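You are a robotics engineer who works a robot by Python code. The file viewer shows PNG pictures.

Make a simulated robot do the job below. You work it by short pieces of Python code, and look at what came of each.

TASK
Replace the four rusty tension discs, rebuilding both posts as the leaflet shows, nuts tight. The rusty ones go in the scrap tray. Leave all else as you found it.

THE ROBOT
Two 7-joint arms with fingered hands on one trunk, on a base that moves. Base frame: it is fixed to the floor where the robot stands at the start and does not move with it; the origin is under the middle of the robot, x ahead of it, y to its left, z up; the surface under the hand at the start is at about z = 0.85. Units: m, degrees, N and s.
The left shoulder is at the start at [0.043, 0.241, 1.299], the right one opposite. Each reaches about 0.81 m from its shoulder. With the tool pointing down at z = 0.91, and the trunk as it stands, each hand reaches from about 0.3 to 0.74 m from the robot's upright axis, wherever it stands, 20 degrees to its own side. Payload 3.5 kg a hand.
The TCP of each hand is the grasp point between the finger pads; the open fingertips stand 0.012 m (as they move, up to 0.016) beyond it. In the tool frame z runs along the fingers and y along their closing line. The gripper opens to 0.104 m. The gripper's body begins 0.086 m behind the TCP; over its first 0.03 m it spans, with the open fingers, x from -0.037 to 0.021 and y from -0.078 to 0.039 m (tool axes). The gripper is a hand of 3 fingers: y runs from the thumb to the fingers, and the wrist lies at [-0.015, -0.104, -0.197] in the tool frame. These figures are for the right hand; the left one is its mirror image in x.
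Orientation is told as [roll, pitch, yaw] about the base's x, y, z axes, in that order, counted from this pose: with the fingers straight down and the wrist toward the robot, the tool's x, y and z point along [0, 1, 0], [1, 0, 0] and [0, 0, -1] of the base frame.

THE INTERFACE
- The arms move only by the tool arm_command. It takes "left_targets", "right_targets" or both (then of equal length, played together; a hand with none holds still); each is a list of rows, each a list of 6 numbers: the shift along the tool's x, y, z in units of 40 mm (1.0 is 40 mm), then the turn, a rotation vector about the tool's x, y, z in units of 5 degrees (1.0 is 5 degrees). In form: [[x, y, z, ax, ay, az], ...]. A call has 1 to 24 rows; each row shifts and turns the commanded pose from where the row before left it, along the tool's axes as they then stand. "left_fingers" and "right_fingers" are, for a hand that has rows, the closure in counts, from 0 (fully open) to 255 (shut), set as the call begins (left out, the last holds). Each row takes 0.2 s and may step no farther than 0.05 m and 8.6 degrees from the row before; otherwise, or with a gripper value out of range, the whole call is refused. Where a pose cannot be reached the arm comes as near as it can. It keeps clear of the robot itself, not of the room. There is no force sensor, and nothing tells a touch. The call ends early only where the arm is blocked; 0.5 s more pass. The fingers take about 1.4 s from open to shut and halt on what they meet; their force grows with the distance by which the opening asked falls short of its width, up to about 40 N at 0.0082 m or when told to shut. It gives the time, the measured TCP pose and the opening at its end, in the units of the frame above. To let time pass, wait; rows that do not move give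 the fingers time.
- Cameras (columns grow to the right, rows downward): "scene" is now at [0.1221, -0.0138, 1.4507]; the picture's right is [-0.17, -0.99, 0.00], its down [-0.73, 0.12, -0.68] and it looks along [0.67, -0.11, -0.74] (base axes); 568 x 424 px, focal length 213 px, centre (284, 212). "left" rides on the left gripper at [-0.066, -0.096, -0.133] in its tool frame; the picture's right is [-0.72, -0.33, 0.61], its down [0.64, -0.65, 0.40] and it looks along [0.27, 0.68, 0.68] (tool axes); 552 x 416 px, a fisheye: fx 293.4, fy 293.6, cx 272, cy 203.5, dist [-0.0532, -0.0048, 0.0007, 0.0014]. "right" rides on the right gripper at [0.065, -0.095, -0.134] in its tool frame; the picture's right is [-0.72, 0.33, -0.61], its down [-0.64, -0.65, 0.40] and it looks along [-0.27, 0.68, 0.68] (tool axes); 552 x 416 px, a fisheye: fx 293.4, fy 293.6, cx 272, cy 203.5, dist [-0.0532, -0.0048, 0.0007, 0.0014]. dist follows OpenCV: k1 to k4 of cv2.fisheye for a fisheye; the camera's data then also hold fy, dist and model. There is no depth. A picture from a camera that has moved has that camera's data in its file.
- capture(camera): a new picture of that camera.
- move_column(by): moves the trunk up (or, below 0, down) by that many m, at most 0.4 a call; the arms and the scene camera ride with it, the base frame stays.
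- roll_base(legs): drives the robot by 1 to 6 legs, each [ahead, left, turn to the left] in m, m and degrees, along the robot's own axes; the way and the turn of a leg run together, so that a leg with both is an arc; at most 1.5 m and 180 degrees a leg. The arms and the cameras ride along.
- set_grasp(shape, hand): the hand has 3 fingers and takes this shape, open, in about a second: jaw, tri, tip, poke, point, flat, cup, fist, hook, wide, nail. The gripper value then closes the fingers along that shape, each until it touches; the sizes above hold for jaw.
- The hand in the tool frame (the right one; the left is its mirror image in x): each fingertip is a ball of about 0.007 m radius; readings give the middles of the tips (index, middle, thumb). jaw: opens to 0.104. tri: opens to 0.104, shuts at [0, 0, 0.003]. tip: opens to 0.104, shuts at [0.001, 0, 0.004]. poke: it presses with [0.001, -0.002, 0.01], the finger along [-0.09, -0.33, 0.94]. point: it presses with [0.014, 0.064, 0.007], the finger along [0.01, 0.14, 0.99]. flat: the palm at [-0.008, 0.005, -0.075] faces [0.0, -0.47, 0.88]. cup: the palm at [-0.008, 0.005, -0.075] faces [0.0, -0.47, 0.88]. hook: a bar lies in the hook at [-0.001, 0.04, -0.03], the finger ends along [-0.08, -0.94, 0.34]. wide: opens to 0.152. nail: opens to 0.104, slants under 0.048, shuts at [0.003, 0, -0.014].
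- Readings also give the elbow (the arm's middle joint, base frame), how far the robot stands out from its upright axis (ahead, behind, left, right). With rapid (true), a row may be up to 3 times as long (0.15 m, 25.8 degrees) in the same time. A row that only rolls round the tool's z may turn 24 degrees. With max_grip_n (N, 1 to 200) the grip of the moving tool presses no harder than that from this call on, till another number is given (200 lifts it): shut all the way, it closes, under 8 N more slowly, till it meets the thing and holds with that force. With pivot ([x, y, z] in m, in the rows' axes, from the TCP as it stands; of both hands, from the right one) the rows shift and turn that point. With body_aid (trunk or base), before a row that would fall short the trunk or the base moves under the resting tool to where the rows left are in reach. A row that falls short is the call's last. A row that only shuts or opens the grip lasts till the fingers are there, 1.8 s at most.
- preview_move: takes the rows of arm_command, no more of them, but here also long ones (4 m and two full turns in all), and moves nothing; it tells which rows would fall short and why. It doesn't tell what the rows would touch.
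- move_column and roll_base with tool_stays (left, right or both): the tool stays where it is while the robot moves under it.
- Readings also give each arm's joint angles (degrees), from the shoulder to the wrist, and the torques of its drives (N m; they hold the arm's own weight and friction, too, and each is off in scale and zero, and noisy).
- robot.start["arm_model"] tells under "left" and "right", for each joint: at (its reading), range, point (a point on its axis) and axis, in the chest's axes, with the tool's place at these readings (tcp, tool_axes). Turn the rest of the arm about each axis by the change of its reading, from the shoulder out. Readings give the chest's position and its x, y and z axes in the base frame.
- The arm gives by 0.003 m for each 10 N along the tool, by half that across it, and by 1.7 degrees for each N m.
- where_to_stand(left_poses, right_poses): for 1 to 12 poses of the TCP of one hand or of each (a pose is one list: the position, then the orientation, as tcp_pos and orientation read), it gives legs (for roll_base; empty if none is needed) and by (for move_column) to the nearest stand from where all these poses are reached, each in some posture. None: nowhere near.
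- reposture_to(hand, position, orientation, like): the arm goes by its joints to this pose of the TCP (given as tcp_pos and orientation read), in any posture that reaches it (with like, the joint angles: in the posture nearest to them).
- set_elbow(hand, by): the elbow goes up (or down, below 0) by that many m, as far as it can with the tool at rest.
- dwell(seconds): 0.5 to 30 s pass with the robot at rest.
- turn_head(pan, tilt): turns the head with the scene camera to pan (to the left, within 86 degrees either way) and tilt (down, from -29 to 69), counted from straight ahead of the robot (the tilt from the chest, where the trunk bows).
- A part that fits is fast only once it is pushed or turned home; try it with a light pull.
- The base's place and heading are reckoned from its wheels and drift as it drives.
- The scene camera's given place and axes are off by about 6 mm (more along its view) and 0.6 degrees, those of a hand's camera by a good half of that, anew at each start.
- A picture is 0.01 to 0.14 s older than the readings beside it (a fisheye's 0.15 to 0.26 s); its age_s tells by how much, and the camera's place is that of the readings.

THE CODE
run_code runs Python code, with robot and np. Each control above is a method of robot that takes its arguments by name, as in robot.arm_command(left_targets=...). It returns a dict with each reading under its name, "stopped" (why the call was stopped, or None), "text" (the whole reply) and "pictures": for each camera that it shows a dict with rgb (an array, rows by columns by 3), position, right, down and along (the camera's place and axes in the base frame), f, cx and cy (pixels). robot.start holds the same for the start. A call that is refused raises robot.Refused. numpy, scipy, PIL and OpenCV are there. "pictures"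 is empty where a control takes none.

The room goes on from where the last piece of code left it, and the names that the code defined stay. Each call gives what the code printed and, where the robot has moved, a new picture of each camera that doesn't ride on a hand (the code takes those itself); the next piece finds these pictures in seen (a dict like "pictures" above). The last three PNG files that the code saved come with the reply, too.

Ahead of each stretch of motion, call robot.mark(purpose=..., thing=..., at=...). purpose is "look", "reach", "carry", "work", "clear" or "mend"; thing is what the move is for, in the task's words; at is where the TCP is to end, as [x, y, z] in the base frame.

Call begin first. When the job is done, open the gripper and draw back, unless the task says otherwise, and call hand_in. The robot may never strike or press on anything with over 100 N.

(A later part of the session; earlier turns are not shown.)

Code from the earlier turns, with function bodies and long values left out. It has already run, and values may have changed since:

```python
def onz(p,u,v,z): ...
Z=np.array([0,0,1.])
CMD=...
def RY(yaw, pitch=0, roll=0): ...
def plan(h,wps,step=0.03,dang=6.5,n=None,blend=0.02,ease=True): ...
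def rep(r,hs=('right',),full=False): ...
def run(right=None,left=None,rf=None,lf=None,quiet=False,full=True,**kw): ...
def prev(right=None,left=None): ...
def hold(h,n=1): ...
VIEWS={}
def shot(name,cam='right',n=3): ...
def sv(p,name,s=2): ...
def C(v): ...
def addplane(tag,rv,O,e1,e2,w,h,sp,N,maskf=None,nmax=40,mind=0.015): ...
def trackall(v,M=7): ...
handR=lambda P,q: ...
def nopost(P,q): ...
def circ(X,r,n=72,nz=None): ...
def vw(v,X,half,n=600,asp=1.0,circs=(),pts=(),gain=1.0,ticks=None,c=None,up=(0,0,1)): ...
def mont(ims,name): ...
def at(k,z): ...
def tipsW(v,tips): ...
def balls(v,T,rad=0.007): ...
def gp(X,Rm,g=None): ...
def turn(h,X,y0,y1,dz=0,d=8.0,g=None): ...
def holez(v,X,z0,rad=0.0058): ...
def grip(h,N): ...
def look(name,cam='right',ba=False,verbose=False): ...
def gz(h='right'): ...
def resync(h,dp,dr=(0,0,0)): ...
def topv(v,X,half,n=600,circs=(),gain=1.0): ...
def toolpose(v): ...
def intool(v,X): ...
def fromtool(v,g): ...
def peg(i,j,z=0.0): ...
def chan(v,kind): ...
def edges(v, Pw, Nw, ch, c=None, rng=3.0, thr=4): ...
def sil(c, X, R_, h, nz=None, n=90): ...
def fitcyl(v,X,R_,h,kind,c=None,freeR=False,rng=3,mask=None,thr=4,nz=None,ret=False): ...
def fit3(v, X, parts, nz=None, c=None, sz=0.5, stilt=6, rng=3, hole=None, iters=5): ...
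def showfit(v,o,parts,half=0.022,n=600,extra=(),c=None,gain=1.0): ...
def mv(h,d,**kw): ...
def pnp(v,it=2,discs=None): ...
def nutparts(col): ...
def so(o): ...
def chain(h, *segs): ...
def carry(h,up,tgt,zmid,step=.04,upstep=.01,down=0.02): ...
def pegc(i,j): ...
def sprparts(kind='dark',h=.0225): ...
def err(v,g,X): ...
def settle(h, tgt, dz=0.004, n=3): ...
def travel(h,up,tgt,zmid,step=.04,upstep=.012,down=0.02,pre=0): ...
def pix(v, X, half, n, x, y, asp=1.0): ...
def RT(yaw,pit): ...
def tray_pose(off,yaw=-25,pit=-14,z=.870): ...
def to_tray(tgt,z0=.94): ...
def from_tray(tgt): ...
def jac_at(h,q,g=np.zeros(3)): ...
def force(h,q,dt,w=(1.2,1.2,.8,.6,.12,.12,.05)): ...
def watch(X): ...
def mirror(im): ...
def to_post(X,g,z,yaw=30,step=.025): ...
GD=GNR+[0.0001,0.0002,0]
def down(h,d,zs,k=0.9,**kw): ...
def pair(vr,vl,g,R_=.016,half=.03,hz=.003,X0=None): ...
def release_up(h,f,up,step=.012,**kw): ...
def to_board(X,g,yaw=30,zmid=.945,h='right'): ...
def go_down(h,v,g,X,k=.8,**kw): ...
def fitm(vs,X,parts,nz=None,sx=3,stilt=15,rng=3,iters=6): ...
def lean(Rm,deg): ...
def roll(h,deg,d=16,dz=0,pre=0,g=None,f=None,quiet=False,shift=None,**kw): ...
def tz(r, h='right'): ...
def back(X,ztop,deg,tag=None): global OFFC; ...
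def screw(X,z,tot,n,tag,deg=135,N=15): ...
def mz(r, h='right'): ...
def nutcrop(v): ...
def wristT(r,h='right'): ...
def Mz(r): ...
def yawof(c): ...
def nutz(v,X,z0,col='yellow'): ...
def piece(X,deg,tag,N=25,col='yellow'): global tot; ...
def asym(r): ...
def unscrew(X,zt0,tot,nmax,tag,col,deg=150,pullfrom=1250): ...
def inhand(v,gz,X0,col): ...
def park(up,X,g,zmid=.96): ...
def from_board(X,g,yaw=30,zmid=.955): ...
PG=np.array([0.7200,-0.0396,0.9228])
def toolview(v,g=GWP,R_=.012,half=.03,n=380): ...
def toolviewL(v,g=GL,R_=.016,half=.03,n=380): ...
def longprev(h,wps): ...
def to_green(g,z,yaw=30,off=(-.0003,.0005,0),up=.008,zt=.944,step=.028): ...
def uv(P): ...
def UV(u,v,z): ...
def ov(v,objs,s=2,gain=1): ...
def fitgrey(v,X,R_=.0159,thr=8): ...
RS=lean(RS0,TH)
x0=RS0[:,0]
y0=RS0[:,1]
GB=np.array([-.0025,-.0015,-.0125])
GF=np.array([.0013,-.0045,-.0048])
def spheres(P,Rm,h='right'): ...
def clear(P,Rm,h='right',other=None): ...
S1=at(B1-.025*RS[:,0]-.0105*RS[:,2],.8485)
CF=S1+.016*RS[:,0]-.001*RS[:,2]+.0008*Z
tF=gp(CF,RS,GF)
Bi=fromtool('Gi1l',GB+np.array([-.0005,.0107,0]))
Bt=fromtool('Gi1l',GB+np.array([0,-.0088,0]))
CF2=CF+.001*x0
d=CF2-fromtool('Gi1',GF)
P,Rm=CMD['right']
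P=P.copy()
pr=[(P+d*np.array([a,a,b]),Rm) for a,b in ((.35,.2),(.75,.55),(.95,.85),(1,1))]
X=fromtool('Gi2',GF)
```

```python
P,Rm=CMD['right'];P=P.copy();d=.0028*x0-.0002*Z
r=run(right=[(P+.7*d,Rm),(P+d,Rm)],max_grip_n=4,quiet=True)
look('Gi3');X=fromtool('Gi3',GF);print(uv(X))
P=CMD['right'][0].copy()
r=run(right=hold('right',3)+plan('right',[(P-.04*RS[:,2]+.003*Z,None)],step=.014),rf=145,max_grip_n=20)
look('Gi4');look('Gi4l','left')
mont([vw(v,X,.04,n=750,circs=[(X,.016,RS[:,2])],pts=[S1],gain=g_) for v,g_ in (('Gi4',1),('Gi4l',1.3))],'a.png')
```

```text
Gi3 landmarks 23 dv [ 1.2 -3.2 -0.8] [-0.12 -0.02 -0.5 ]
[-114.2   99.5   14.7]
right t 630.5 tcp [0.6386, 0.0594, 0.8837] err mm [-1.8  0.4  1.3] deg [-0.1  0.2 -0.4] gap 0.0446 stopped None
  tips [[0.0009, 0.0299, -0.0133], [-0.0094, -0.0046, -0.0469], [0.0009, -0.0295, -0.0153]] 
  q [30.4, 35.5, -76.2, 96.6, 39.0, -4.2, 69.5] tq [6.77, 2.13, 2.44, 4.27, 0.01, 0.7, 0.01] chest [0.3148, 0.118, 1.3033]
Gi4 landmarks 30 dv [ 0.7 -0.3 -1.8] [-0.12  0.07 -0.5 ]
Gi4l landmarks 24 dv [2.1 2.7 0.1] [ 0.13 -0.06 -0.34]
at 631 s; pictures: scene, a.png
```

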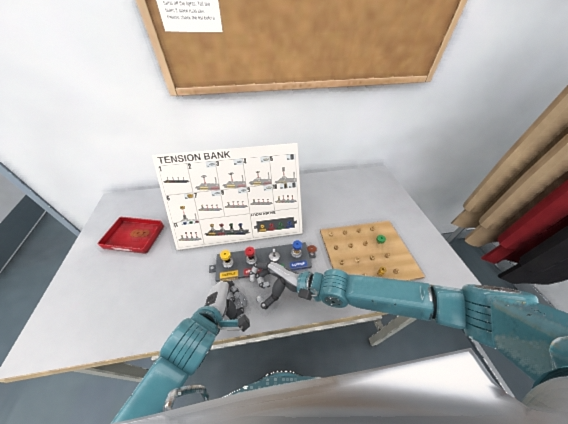

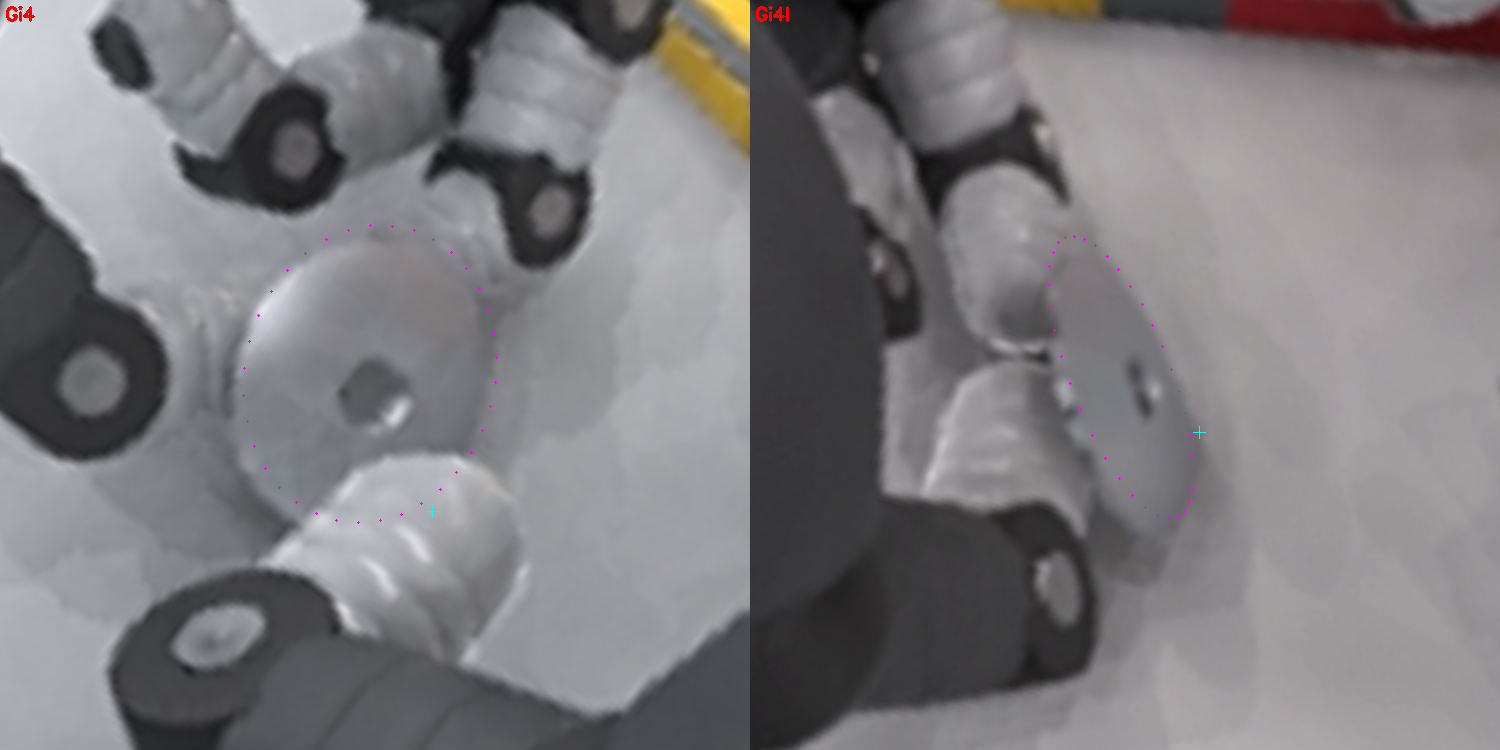

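```python
P,Rm=CMD['left'];P=P.copy()
robot.mark(purpose='mend',thing='dropped new tension disc (turn it over)',at=[float(x) for x in P-.019*x0+.009*Z])
pl=[(P+(a*x0+b*Z-min(1,i/3)*1.0*y0)*1e-3,Rm) for i,(a,b) in enumerate(((-1,2.5),(-3,4.2),(-5.5,6),(-8.5,7.4),(-12,8.5),(-15.5,9),(-19,9)))]
r=run(left=pl)
look('Gi5');look('Gi5l','left')
X=at(S1-.016*x0,.852)
mont([vw(v,X,.045,n=750,circs=[(X,.016)],pts=[S1],gain=g_) for v,g_ in (('Gi5',1),('Gi5l',1.3))],'a.png')
```

```text
left t 632.2 tcp [0.6386, 0.0763, 0.86] err mm [ 1.5  1.1 -1.3] deg [ 0.1 -0.2 -0.2] gap 0.0046 stopped None
  tips [[-0.0037, 0.0096, -0.0148], [0.01, -0.0041, -0.047], [-0.0032, -0.0104, -0.0151]] 
  q [-7.8, 13.3, -37.3, 119.0, -16.0, -62.3, 65.6] tq [2.45, -0.99, 0.2, 5.19, -0.44, 0.52, 0.02] chest [0.314, 0.1171, 1.3026]
Gi5 landmarks 28 dv [ 0.4 -0.4 -1.3] [-0.1   0.13 -0.52]
Gi5l landmarks 25 dv [ 2.6  5.1 -0.6] [ 0.13 -0.1  -0.28]
at 632 s; pictures: scene, a.png
```

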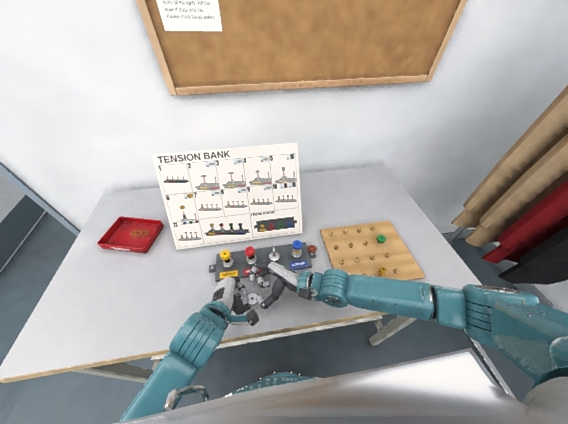

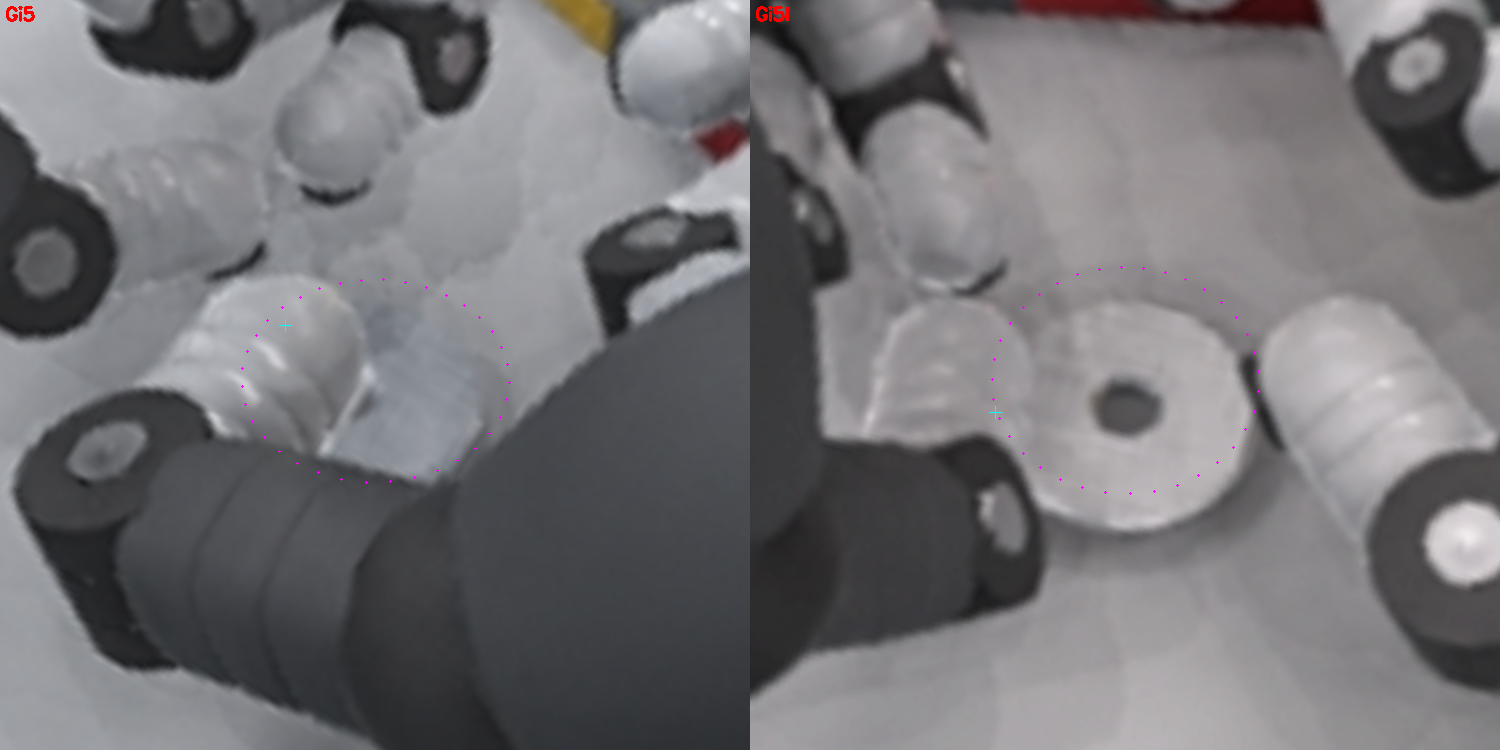

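```python
Q,w=holez('Gi5l',at(S1-.016*x0-.005*y0,.852),.852);XF=onz(C('Gi5l'),*w,.8518);print(uv(XF))
GPF=np.array([.0015,-.001,-.0078])
tR=gp(XF+.012*Z,RY(30),GPF)
Pl=CMD['left'][0].copy();wL=watch(PG)
pl=plan('left',[(Pl+.03*x0+.03*Z,lean(RY(8),-20)),(UV(-95,175,98),RY(-25)),wL],step=.03,dang=7.5,blend=.03)
P=CMD['right'][0].copy()
pr=chain('right',lambda:hold('right',4),lambda:plan('right',[(at(.5*(P+tR[0]),.89),lean(RY(22),30)),(tR[0]+.012*Z,tR[1]),(tR[0]+.005*Z,None)],step=.02,dang=7.5,blend=.015),lambda:settle('right',tR,.005))
print(len(pl),len(pr))
for i in range(max(len(pl),len(pr))):
    a=pr[min(i,len(pr)-1)];b=pl[min(i,len(pl)-1)];print(uv(a[0]),clear(*a,other=b)[:4],uv(b[0]),clear(*b,h='left'))
prev(right=pr,left=pl)
```

```text
[-110.9   75.6    3.3]
12 18
[-103.7   72.8   33.9] [22, 18, 27, 21] [-113.2   94.4   19.9] [43, 36, 24]
[-103.7   72.8   33.9] [22, 18, 27, 32] [-116.4  107.7   33.6] [43, 46, 38]
[-103.7   72.8   33.9] [22, 18, 27, 46] [-116.   121.7   47.6] [41, 56, 52]
[-103.7   72.8   33.9] [22, 18, 27, 60] [-111.6  134.8   60.1] [39, 65, 65]
[-103.9   72.9   34.5] [22, 20, 29, 70] [-107.1  145.8   70.4] [41, 74, 75]
[-104.4   73.1   35.8] [22, 25, 35, 77] [-102.6  156.7   80.7] [46, 82, 86]
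[-105.    73.3   37.5] [23, 32, 39, 81] [-97.4 166.1  89.7] [51, 90, 94]
[-105.8   73.6   39.2] [24, 39, 42, 78] [-89.2 172.7  96.4] [51, 95, 101]
[-106.4   73.8   39.4] [26, 42, 43, 74] [-78.  176.6 101. ] [48, 97, 106]
[-106.9   74.    38. ] [29, 42, 42, 65] [-64.9 178.3 103.7] [45, 98, 108]
[-107.5   74.2   33.6] [32, 40, 38, 60] [-54.5 179.5 105.6] [43, 99, 110]
[-108.1   74.4   28.5] [36, 38, 33, 56] [-50.  180.  106.5] [43, 100, 111]
[-108.8   74.6   23.5] [40, 36, 28, 52] [-50.  180.  106.5] [43, 100, 111]
[-109.3   74.8   17.3] [42, 33, 22, 52] [-50.  180.  106.5] [43, 100, 111]
[-109.3   74.8   12.5] [42, 31, 17, 54] [-50.  180.  106.5] [43, 100, 111]
[-109.3   74.8   10. ] [42, 29, 14, 56] [-50.  180.  106.5] [43, 100, 111]
[-109.3   74.8    8.2] [42, 28, 13, 57] [-50.  180.  106.5] [43, 100, 111]
[-109.3   74.8    7.5] [42, 27, 12, 57] [-50.  180.  106.5] [43, 100, 111]
every row is in reach
left fingertips at the last pose, as now bent (base frame): [[0.722, 0.138, 0.969], [0.729, 0.155, 1.002], [0.716, 0.156, 0.97]]
right fingertips at the last pose, as now bent (base frame): [[0.664, 0.069, 0.871], [0.633, 0.052, 0.904], [0.605, 0.055, 0.872]]
at 632 s; pictures: scene
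```

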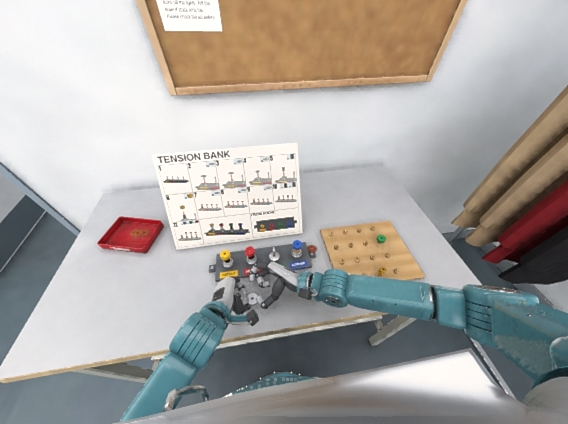

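```python
robot.mark(purpose='reach',thing='new tension disc (dome down)',at=[float(x) for x in gp(XF,RY(30),GPF)[0]])
r=run(right=pr,left=pl,rf=150,lf=150,max_grip_n=20)
look('Gj1');look('Gj1l','left')
Q,w=holez('Gj1',XF,.852);XF1=onz(C('Gj1'),*w,.8518);print(uv(XF1),uv(XF))
d=err('Gj1',GPF,XF)
mont([vw(v,XF,.04,n=750,circs=[(XF,.016),(XF,.004)],gain=g_) for v,g_ in (('Gj1',1),('Gj1l',1.3))],'a.png')
```

```text
right t 636.1 tcp [0.6346, 0.0621, 0.858] err mm [-1.  -0.3  2. ] deg [ 0.1 -0.3 -0.3] gap 0.043 stopped None
  tips [[0.001, 0.0285, -0.0141], [-0.0094, -0.0046, -0.0469], [0.0011, -0.0292, -0.0161]] 
  q [40.9, 18.4, -84.9, 107.4, 6.9, -72.1, 60.7] tq [7.97, -1.83, 2.48, 3.91, -0.32, 0.26, 0.06] chest [0.3141, 0.1172, 1.3023]
left t 636.1 tcp [0.7232, 0.149, 0.9561] err mm [1.6 1.8 1.1] deg [-0.1 -0.1  0. ] gap 0.042 stopped None
  tips [[-0.0011, 0.0289, -0.0147], [0.01, -0.0041, -0.047], [-0.0013, -0.0289, -0.0152]] 
  q [27.6, 40.8, -38.5, 119.2, 49.0, -69.7, -0.5] tq [7.57, 3.66, 4.14, 3.6, 0.0, 0.49, 0.04] chest [0.3141, 0.1172, 1.3023]
Gj1 landmarks 35 dv [ 0.1 -0.7  1.2] [ 0.13 -0.29 -0.27]
Gj1l landmarks 22 dv [ 2.5  2.2 -0. ] [ 0.05 -0.11  0.05]
[-111.3   76.     3.3] [-110.9   75.6    3.3]
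Gj1 part at [0.6343 0.0629 0.865 ] to target mm [ -0.1   0.7 -13.2]
at 636 s; pictures: scene, a.png
```

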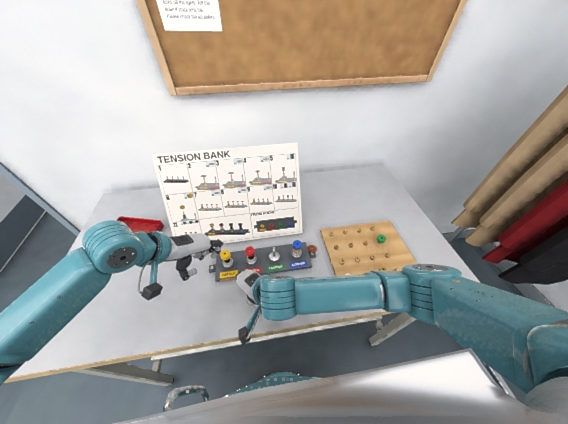

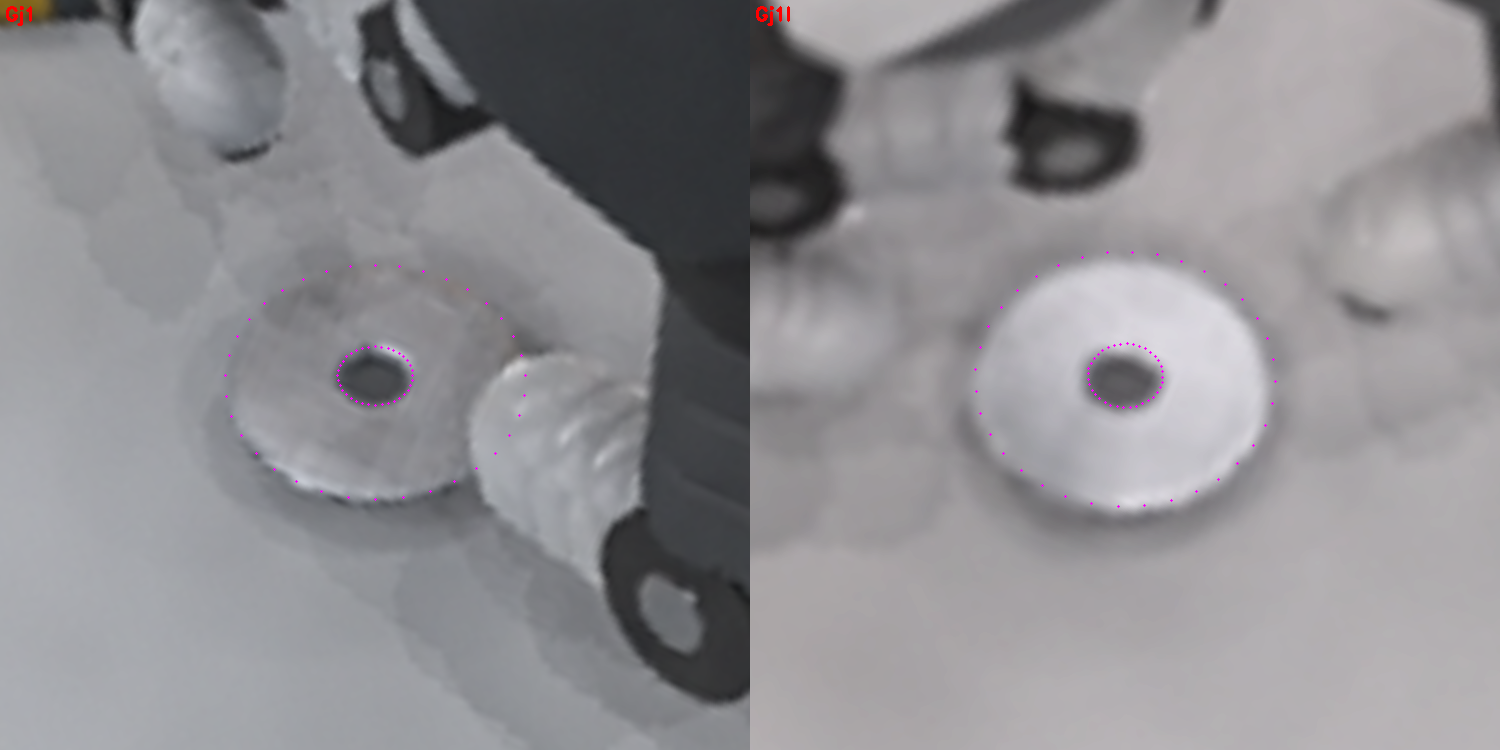

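```python
GPF=np.array([.0015,-.001,-.0075]);XF=.5*(XF+XF1)
r=go_down('right','Gj1',GPF,XF,k=.8)
look('Gj2');look('Gj2l','left');d=err('Gj2',GPF,XF)
mont([vw(v,XF,.04,n=750,circs=[(XF,.016),(XF,.004)],gain=g_) for v,g_ in (('Gj2',1),('Gj2l',1.3))],'a.png')
```

```text
Gj1 part at [0.6343 0.0629 0.8647] to target mm [ -0.2   1.  -12.9]
right t 637.4 tcp [0.6348, 0.0622, 0.844] err mm [-0.6 -1.   0.9] deg [ 0.1 -0.4 -0.3] gap 0.043 stopped None
  tips [[0.001, 0.0285, -0.0141], [-0.0094, -0.0046, -0.0469], [0.0011, -0.0292, -0.0161]] 
  q [39.9, 18.2, -85.3, 104.9, 5.6, -69.8, 60.9] tq [7.63, -2.05, 2.08, 4.06, -0.35, 0.2, 0.11] chest [0.3141, 0.1172, 1.3023]
Gj2 landmarks 35 dv [ 1.2 -1.3  0.7] [ 0.16 -0.32 -0.24]
Gj2l landmarks 26 dv [2.5 2.3 0.2] [ 0.06 -0.04  0.01]
Gj2 part at [0.6353 0.0631 0.8513] to target mm [-1.2  0.8  0.5]
at 637 s; pictures: scene, a.png
```

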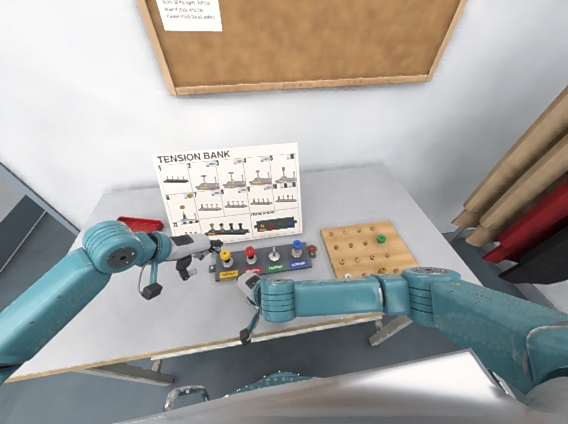

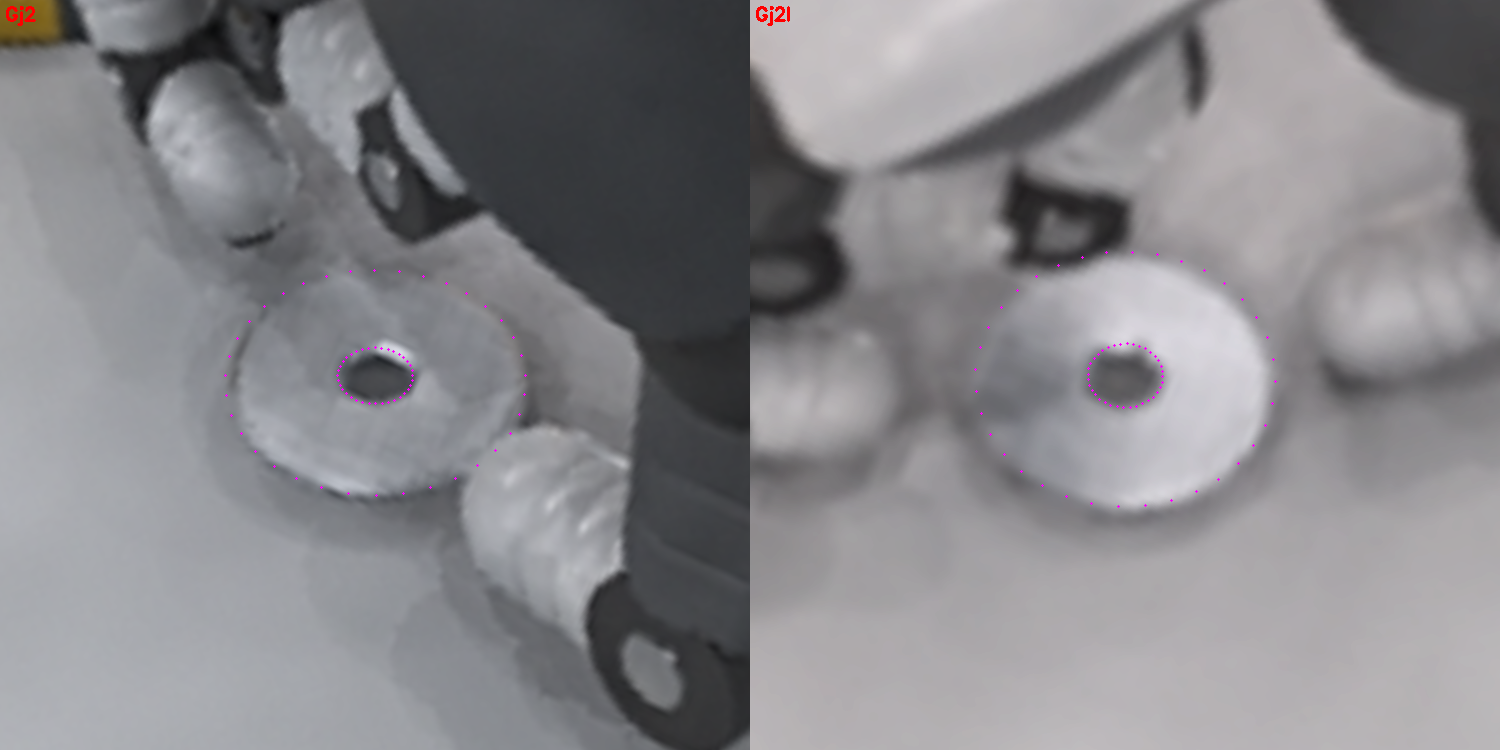

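```python
r=grip('right',4);rep(r,['right'],True)
shot('Gj3');pnp('Gj3')
robot.mark(purpose='carry',thing='new tension disc (dome down)',at=[float(x) for x in gp(at(PG,.8795),RY(30),GD)[0]])
P,Rm=CMD['right'];P=P.copy()
r=run(right=[(P+.002*Z,Rm),(P+.004*Z,Rm),(P+.007*Z,Rm),(P+.011*Z,Rm),(P+.013*Z,Rm)],max_grip_n=4)
look('Gj4');look('Gj4l','left')
a=[toolview(v,GD,.016,n=500) for v in ['Re5','Gg3','Gj4']]
X=fromtool('Gj4',GD)
mont(a,'a.png');mont([toolview('Gj3',GD,.016,n=750),vw('Gj4l',X,.035,n=750,circs=[(X,.016)],gain=1.3)],'b.png')
```

```text
right t 639.3 tcp [0.6367, 0.0629, 0.8444] err mm [ 1.3 -0.3  1.3] deg [ 0.2 -0.4 -0.3] gap 0.025 stopped None
  tips [[0.0026, 0.0146, -0.0129], [-0.009, -0.0039, -0.0521], [0.001, -0.0264, -0.0153]] 
  q [39.9, 18.2, -85.3, 105.1, 5.7, -69.9, 60.8] tq [7.7, -0.67, 1.75, 4.06, -0.12, 0.08, 0.02] chest [0.3139, 0.1171, 1.3023]
right t 640.8 tcp [0.6347, 0.0628, 0.8572] err mm [-0.7 -0.4  1.1] deg [ 0.1 -0.4 -0.3] gap 0.0244 stopped None
  tips [[0.0026, 0.0146, -0.0129], [-0.0087, -0.0032, -0.0545], [0.001, -0.0264, -0.0153]] 
  q [40.6, 18.4, -84.5, 107.3, 6.8, -72.1, 60.3] tq [8.71, -2.01, 2.49, 3.86, -0.29, 0.21, 0.02] chest [0.3141, 0.1172, 1.3023]
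Gj4 landmarks 34 dv [ 0.1 -1.1  0.1] [ 0.19 -0.29 -0.24]
Gj4l landmarks 25 dv [ 2.5  2.2 -0. ] [ 0.08 -0.12  0.06]
at 641 s; pictures: scene, a.png, b.png
```

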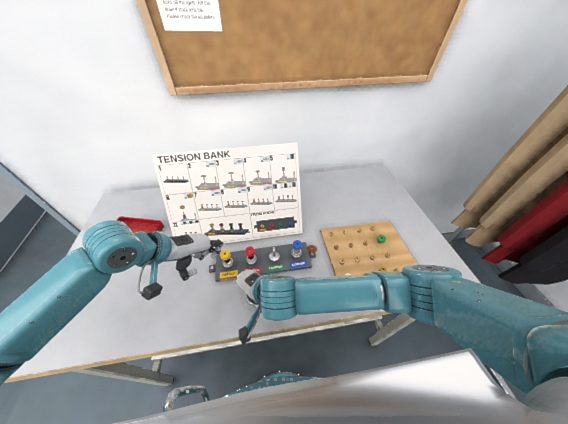

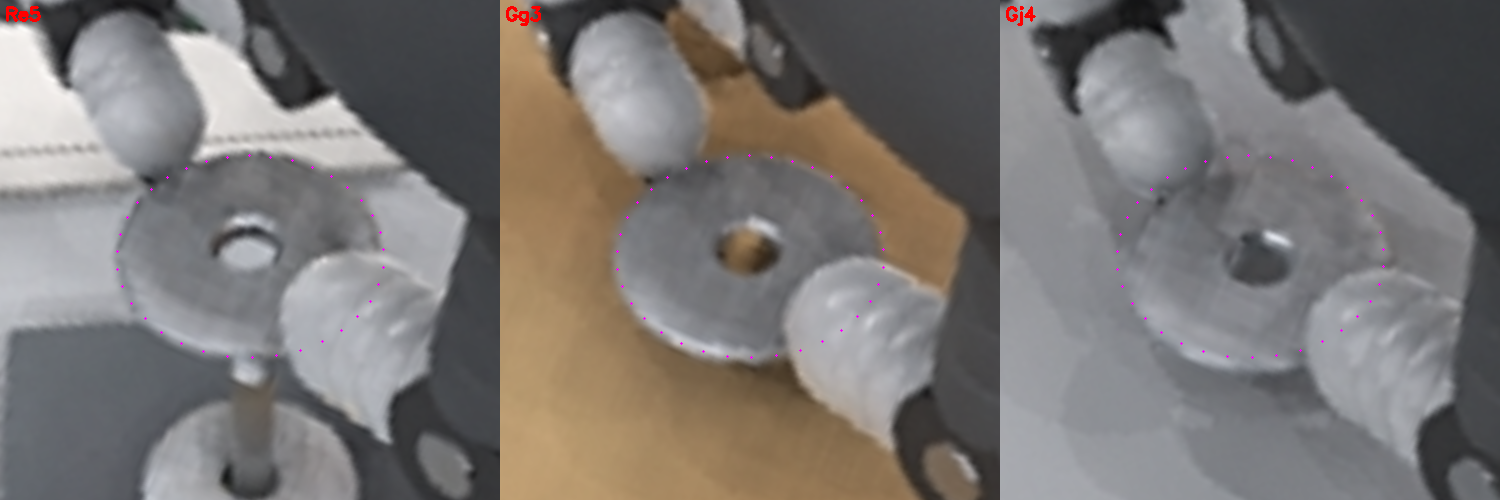

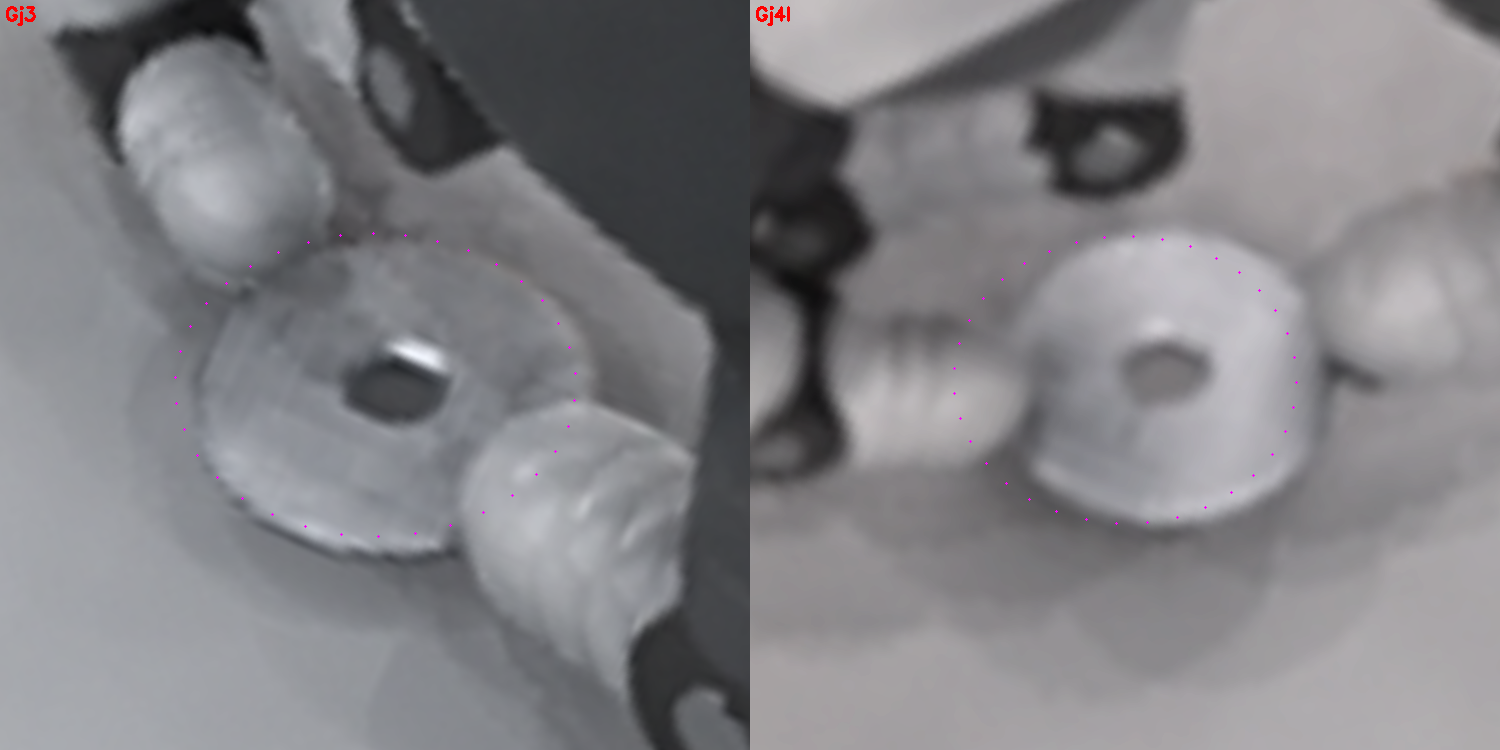

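```python
def vwpix(v,X,half,n,x,y,up=(0,0,1)):
    c=C(v);d=X-c['position'];D=np.linalg.norm(d);a=d/D;rt=np.cross(a,up);rt/=np.linalg.norm(rt);dn=np.cross(a,rt)
    return c['position'],X+rt*(x-n/2)*2*half/n+dn*(y-n/2)*2*half/n-c['position']
def inter(*rays):
    A=np.zeros((3,3));b=np.zeros(3)
    for o,d in rays:
        d=d/np.linalg.norm(d);M=np.eye(3)-np.outer(d,d);A+=M;b+=M@o
    P=np.linalg.solve(A,b);return P,[round(1e3*np.linalg.norm(np.cross(P-o,d/np.linalg.norm(d))),2) for o,d in rays]
Hc,res=inter(vwpix('Gj4',X,.03,500,259,256),vwpix('Gj4l',X,.035,750,415,371));print(res,intool('Gj4',Hc))
g=intool('Gj4',Hc)
mont([vw(v,Hc,.03,n=750,circs=[(Hc,.016),(Hc,.004)],gain=g_) for v,g_ in (('Gj4',1.3),('Gj4l',1.3))],'a.png')
```

```text
[np.float64(0.43), np.float64(0.43)] [ 0.0026 -0.0042 -0.0073]
at 641 s; pictures: a.png
```

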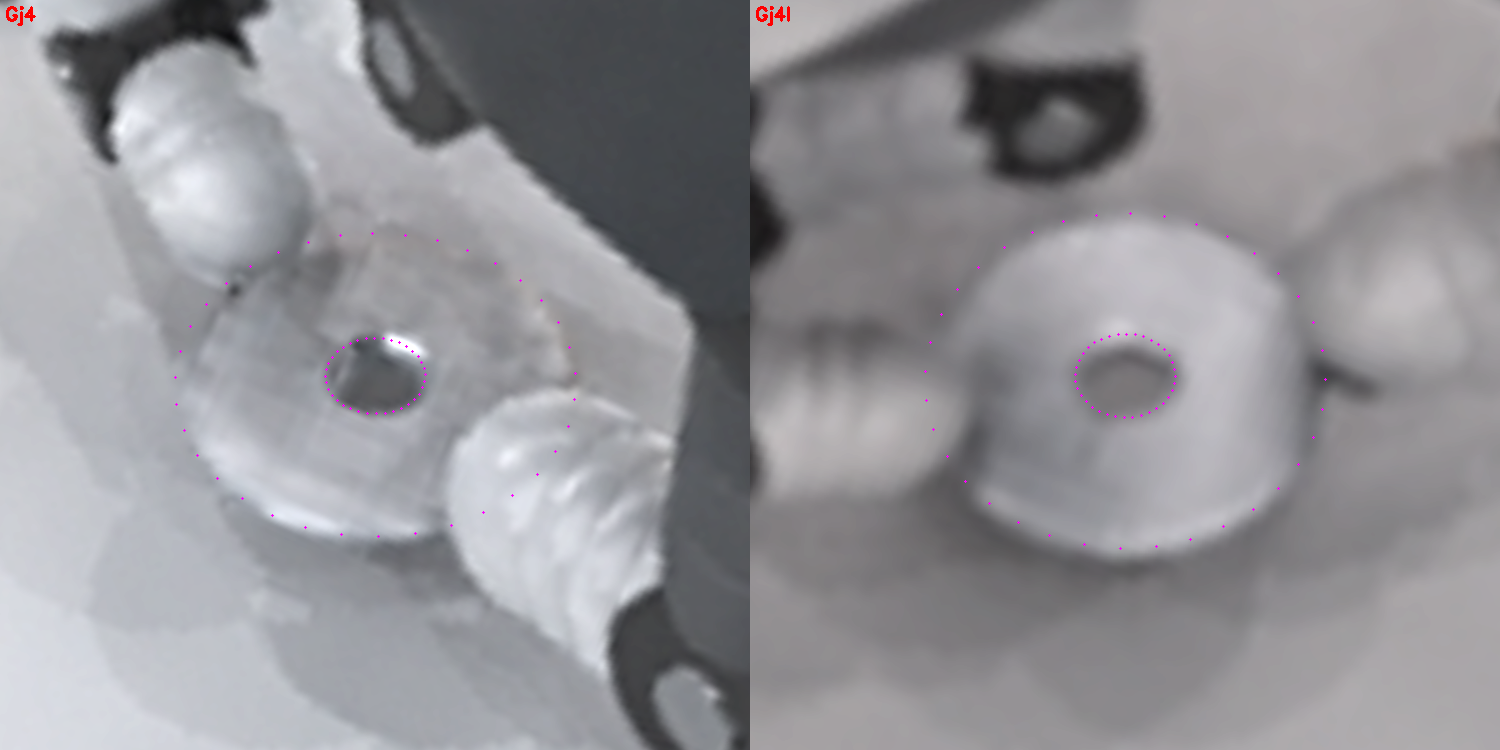

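```python
GJ=np.array([.002,-.0045,-.0066])
tgt=gp(at(PG,.929)+np.array([.0002,.001,0]),RY(30),GJ);P=CMD['right'][0].copy()
pr=chain('right',lambda:plan('right',[(UV(-103,58,72),None),(UV(-45,12,90),None),(at(tgt[0],.936),None),(tgt[0]+.005*Z,None)],step=.026,blend=.03),lambda:settle('right',tgt,.005))
print(len(pr),np.min([clear(*p_,other=CMD['left'])[:4] for p_ in pr],0))
r=run(right=pr,max_grip_n=4)
look('Gj5');look('Gj5l','left')
d=err('Gj5',GJ,at(PG,.929))
X=fromtool('Gj5',GJ)
mont([vw(v,X,.03,n=750,circs=[(X,.016),(X,.004),(at(PG,.917),.002),(at(PG,.905),.003)],gain=g_) for v,g_ in (('Gj5',1),('Gj5l',1.25))],'a.png')
```

```text
13 [16 32 20 45]
right t 643.8 tcp [0.7245, -0.0403, 0.9232] err mm [-0.6 -0.8  0.8] deg [ 0.1 -0.4 -0.3] gap 0.0247 stopped None
  tips [[0.0026, 0.0146, -0.0129], [-0.0092, -0.0022, -0.0552], [0.002, -0.0268, -0.0149]] 
  q [52.8, 28.3, -74.2, 104.0, 28.8, -65.0, 45.5] tq [10.74, 0.1, 3.39, 3.1, -0.24, 0.38, 0.04] chest [0.3141, 0.1172, 1.3023]
Gj5 landmarks 51 dv [0.6 0.1 0.9] [ 0.15 -0.27 -0.26]
Gj5l landmarks 29 dv [2.5 2.3 0.2] [ 0.06 -0.05  0.02]
Gj5 part at [ 0.7207 -0.0385  0.9299] to target mm [-0.7 -1.1 -0.9]
at 644 s; pictures: scene, a.png
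```

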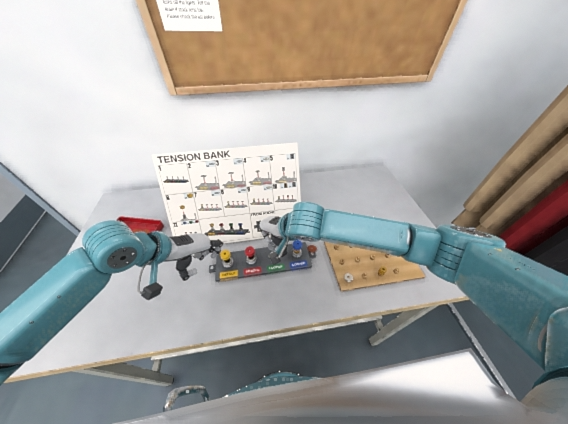

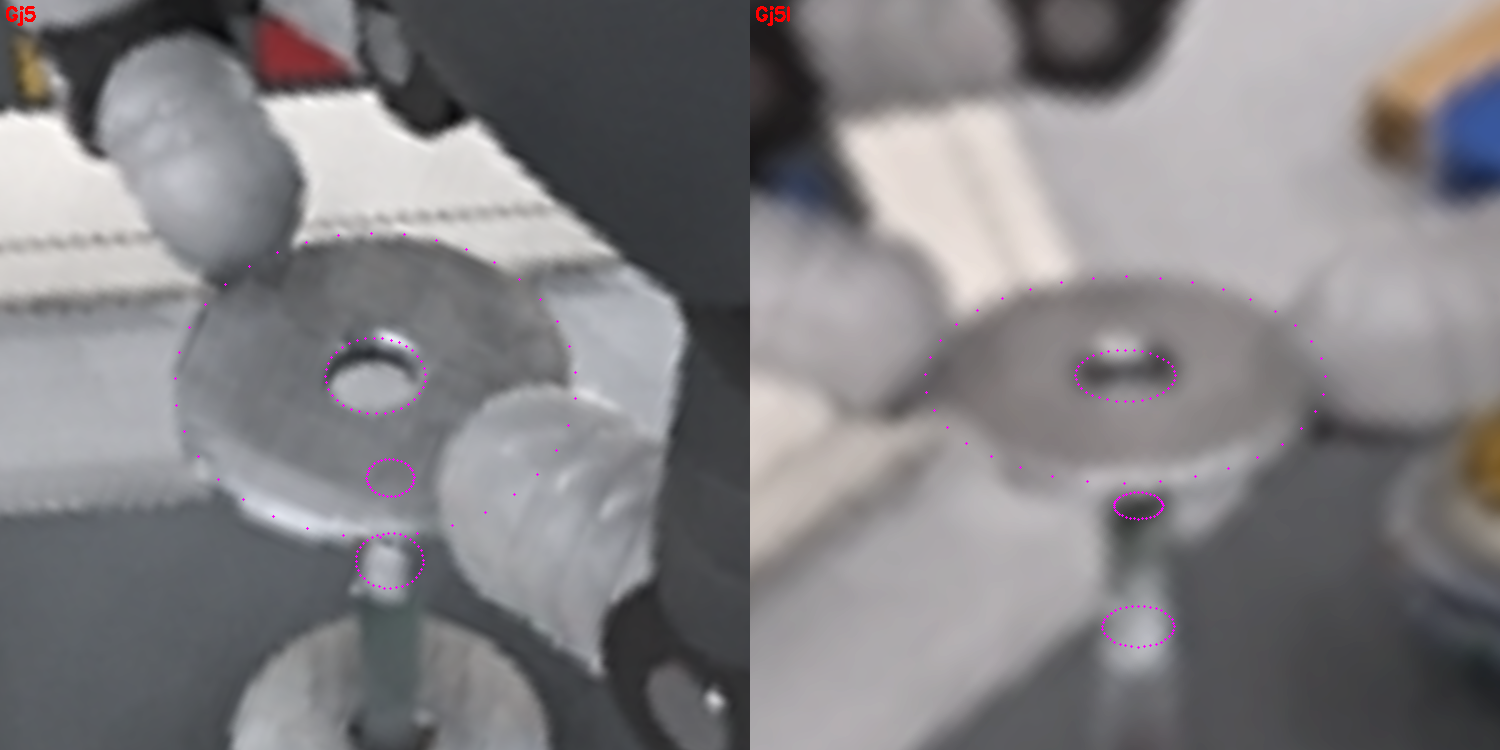

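```python
r=down('right',np.array([-.0013,-.0013]),[.002,.006,.011,.016,.020],k=1,max_grip_n=4)
look('Gj6');look('Gj6l','left')
d=err('Gj6',GJ,at(PG,.8795))
X=fromtool('Gj6',GJ)
mont([vw(v,X,.03,n=750,circs=[(X,.016),(X,.004)],gain=g_) for v,g_ in (('Gj6',1),('Gj6l',1.25))],'a.png')
```

```text
right t 645.2 tcp [0.7225, -0.0417, 0.9022] err mm [-1.3 -0.9 -0.2] deg [ 0.2 -0.4 -0.3] gap 0.0249 stopped None
  tips [[0.0026, 0.0146, -0.0129], [-0.0092, -0.0022, -0.0552], [0.002, -0.0268, -0.0149]] 
  q [50.8, 28.3, -74.8, 101.9, 26.9, -62.2, 45.2] tq [9.81, 1.27, 3.04, 2.95, -0.13, 0.05, 0.01] chest [0.3143, 0.1174, 1.3023]
Gj6 landmarks 47 dv [ 0.3 -0.6  0.9] [ 0.19 -0.3  -0.21]
Gj6l landmarks 29 dv [2.5 2.3 0.2] [ 0.07 -0.04  0.01]
Gj6 part at [ 0.7192 -0.0405  0.9098] to target mm [  0.8   0.9 -30.3]
at 645 s; pictures: scene, a.png
```

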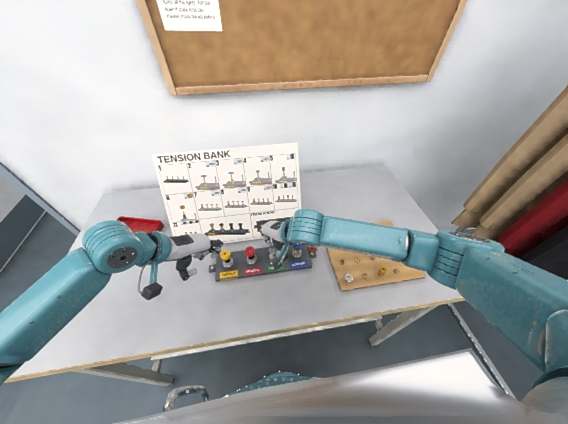

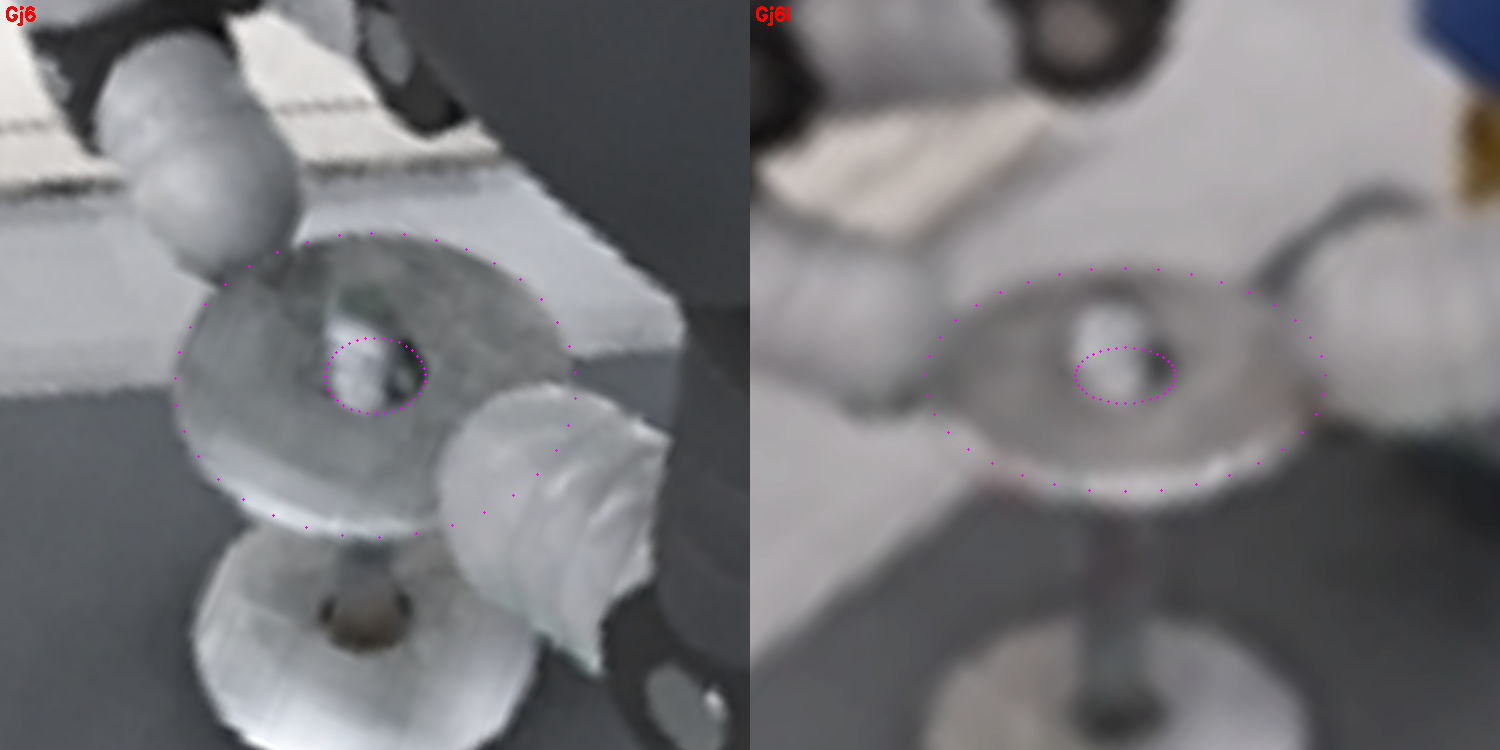

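```python
r=down('right',np.array([.0008,.0011]),[.004,.012,.020,.026,.029,.030],k=1,max_grip_n=4)
look('Gj7');look('Gj7l','left')
X=at(PG,.8795);d=err('Gj7',GJ,X)
mont([vw(v,X,.03,n=750,circs=[(X,.016),(X,.004)],gain=g_) for v,g_ in (('Gj7',1),('Gj7l',1.25))],'a.png')
```

```text
right t 646.7 tcp [0.7242, -0.0407, 0.874] err mm [-0.4 -1.   1.6] deg [ 0.2 -0.3 -0.3] gap 0.0249 stopped None
  tips [[0.0026, 0.0146, -0.0129], [-0.0092, -0.0022, -0.0552], [0.002, -0.0268, -0.0149]] 
  q [48.3, 26.8, -75.6, 97.3, 24.3, -58.2, 44.9] tq [10.16, 0.52, 3.48, 3.37, -0.22, 0.46, 0.08] chest [0.3141, 0.1171, 1.3023]
Gj7 landmarks 40 dv [ 0.4 -0.7  0.6] [ 0.15 -0.22 -0.26]
Gj7l landmarks 28 dv [2.5 2.3 0.1] [ 0.07 -0.07  0.04]
Gj7 part at [ 0.7201 -0.0395  0.8796] to target mm [-0.1 -0.1 -0.1]
at 647 s; pictures: scene, a.png
```

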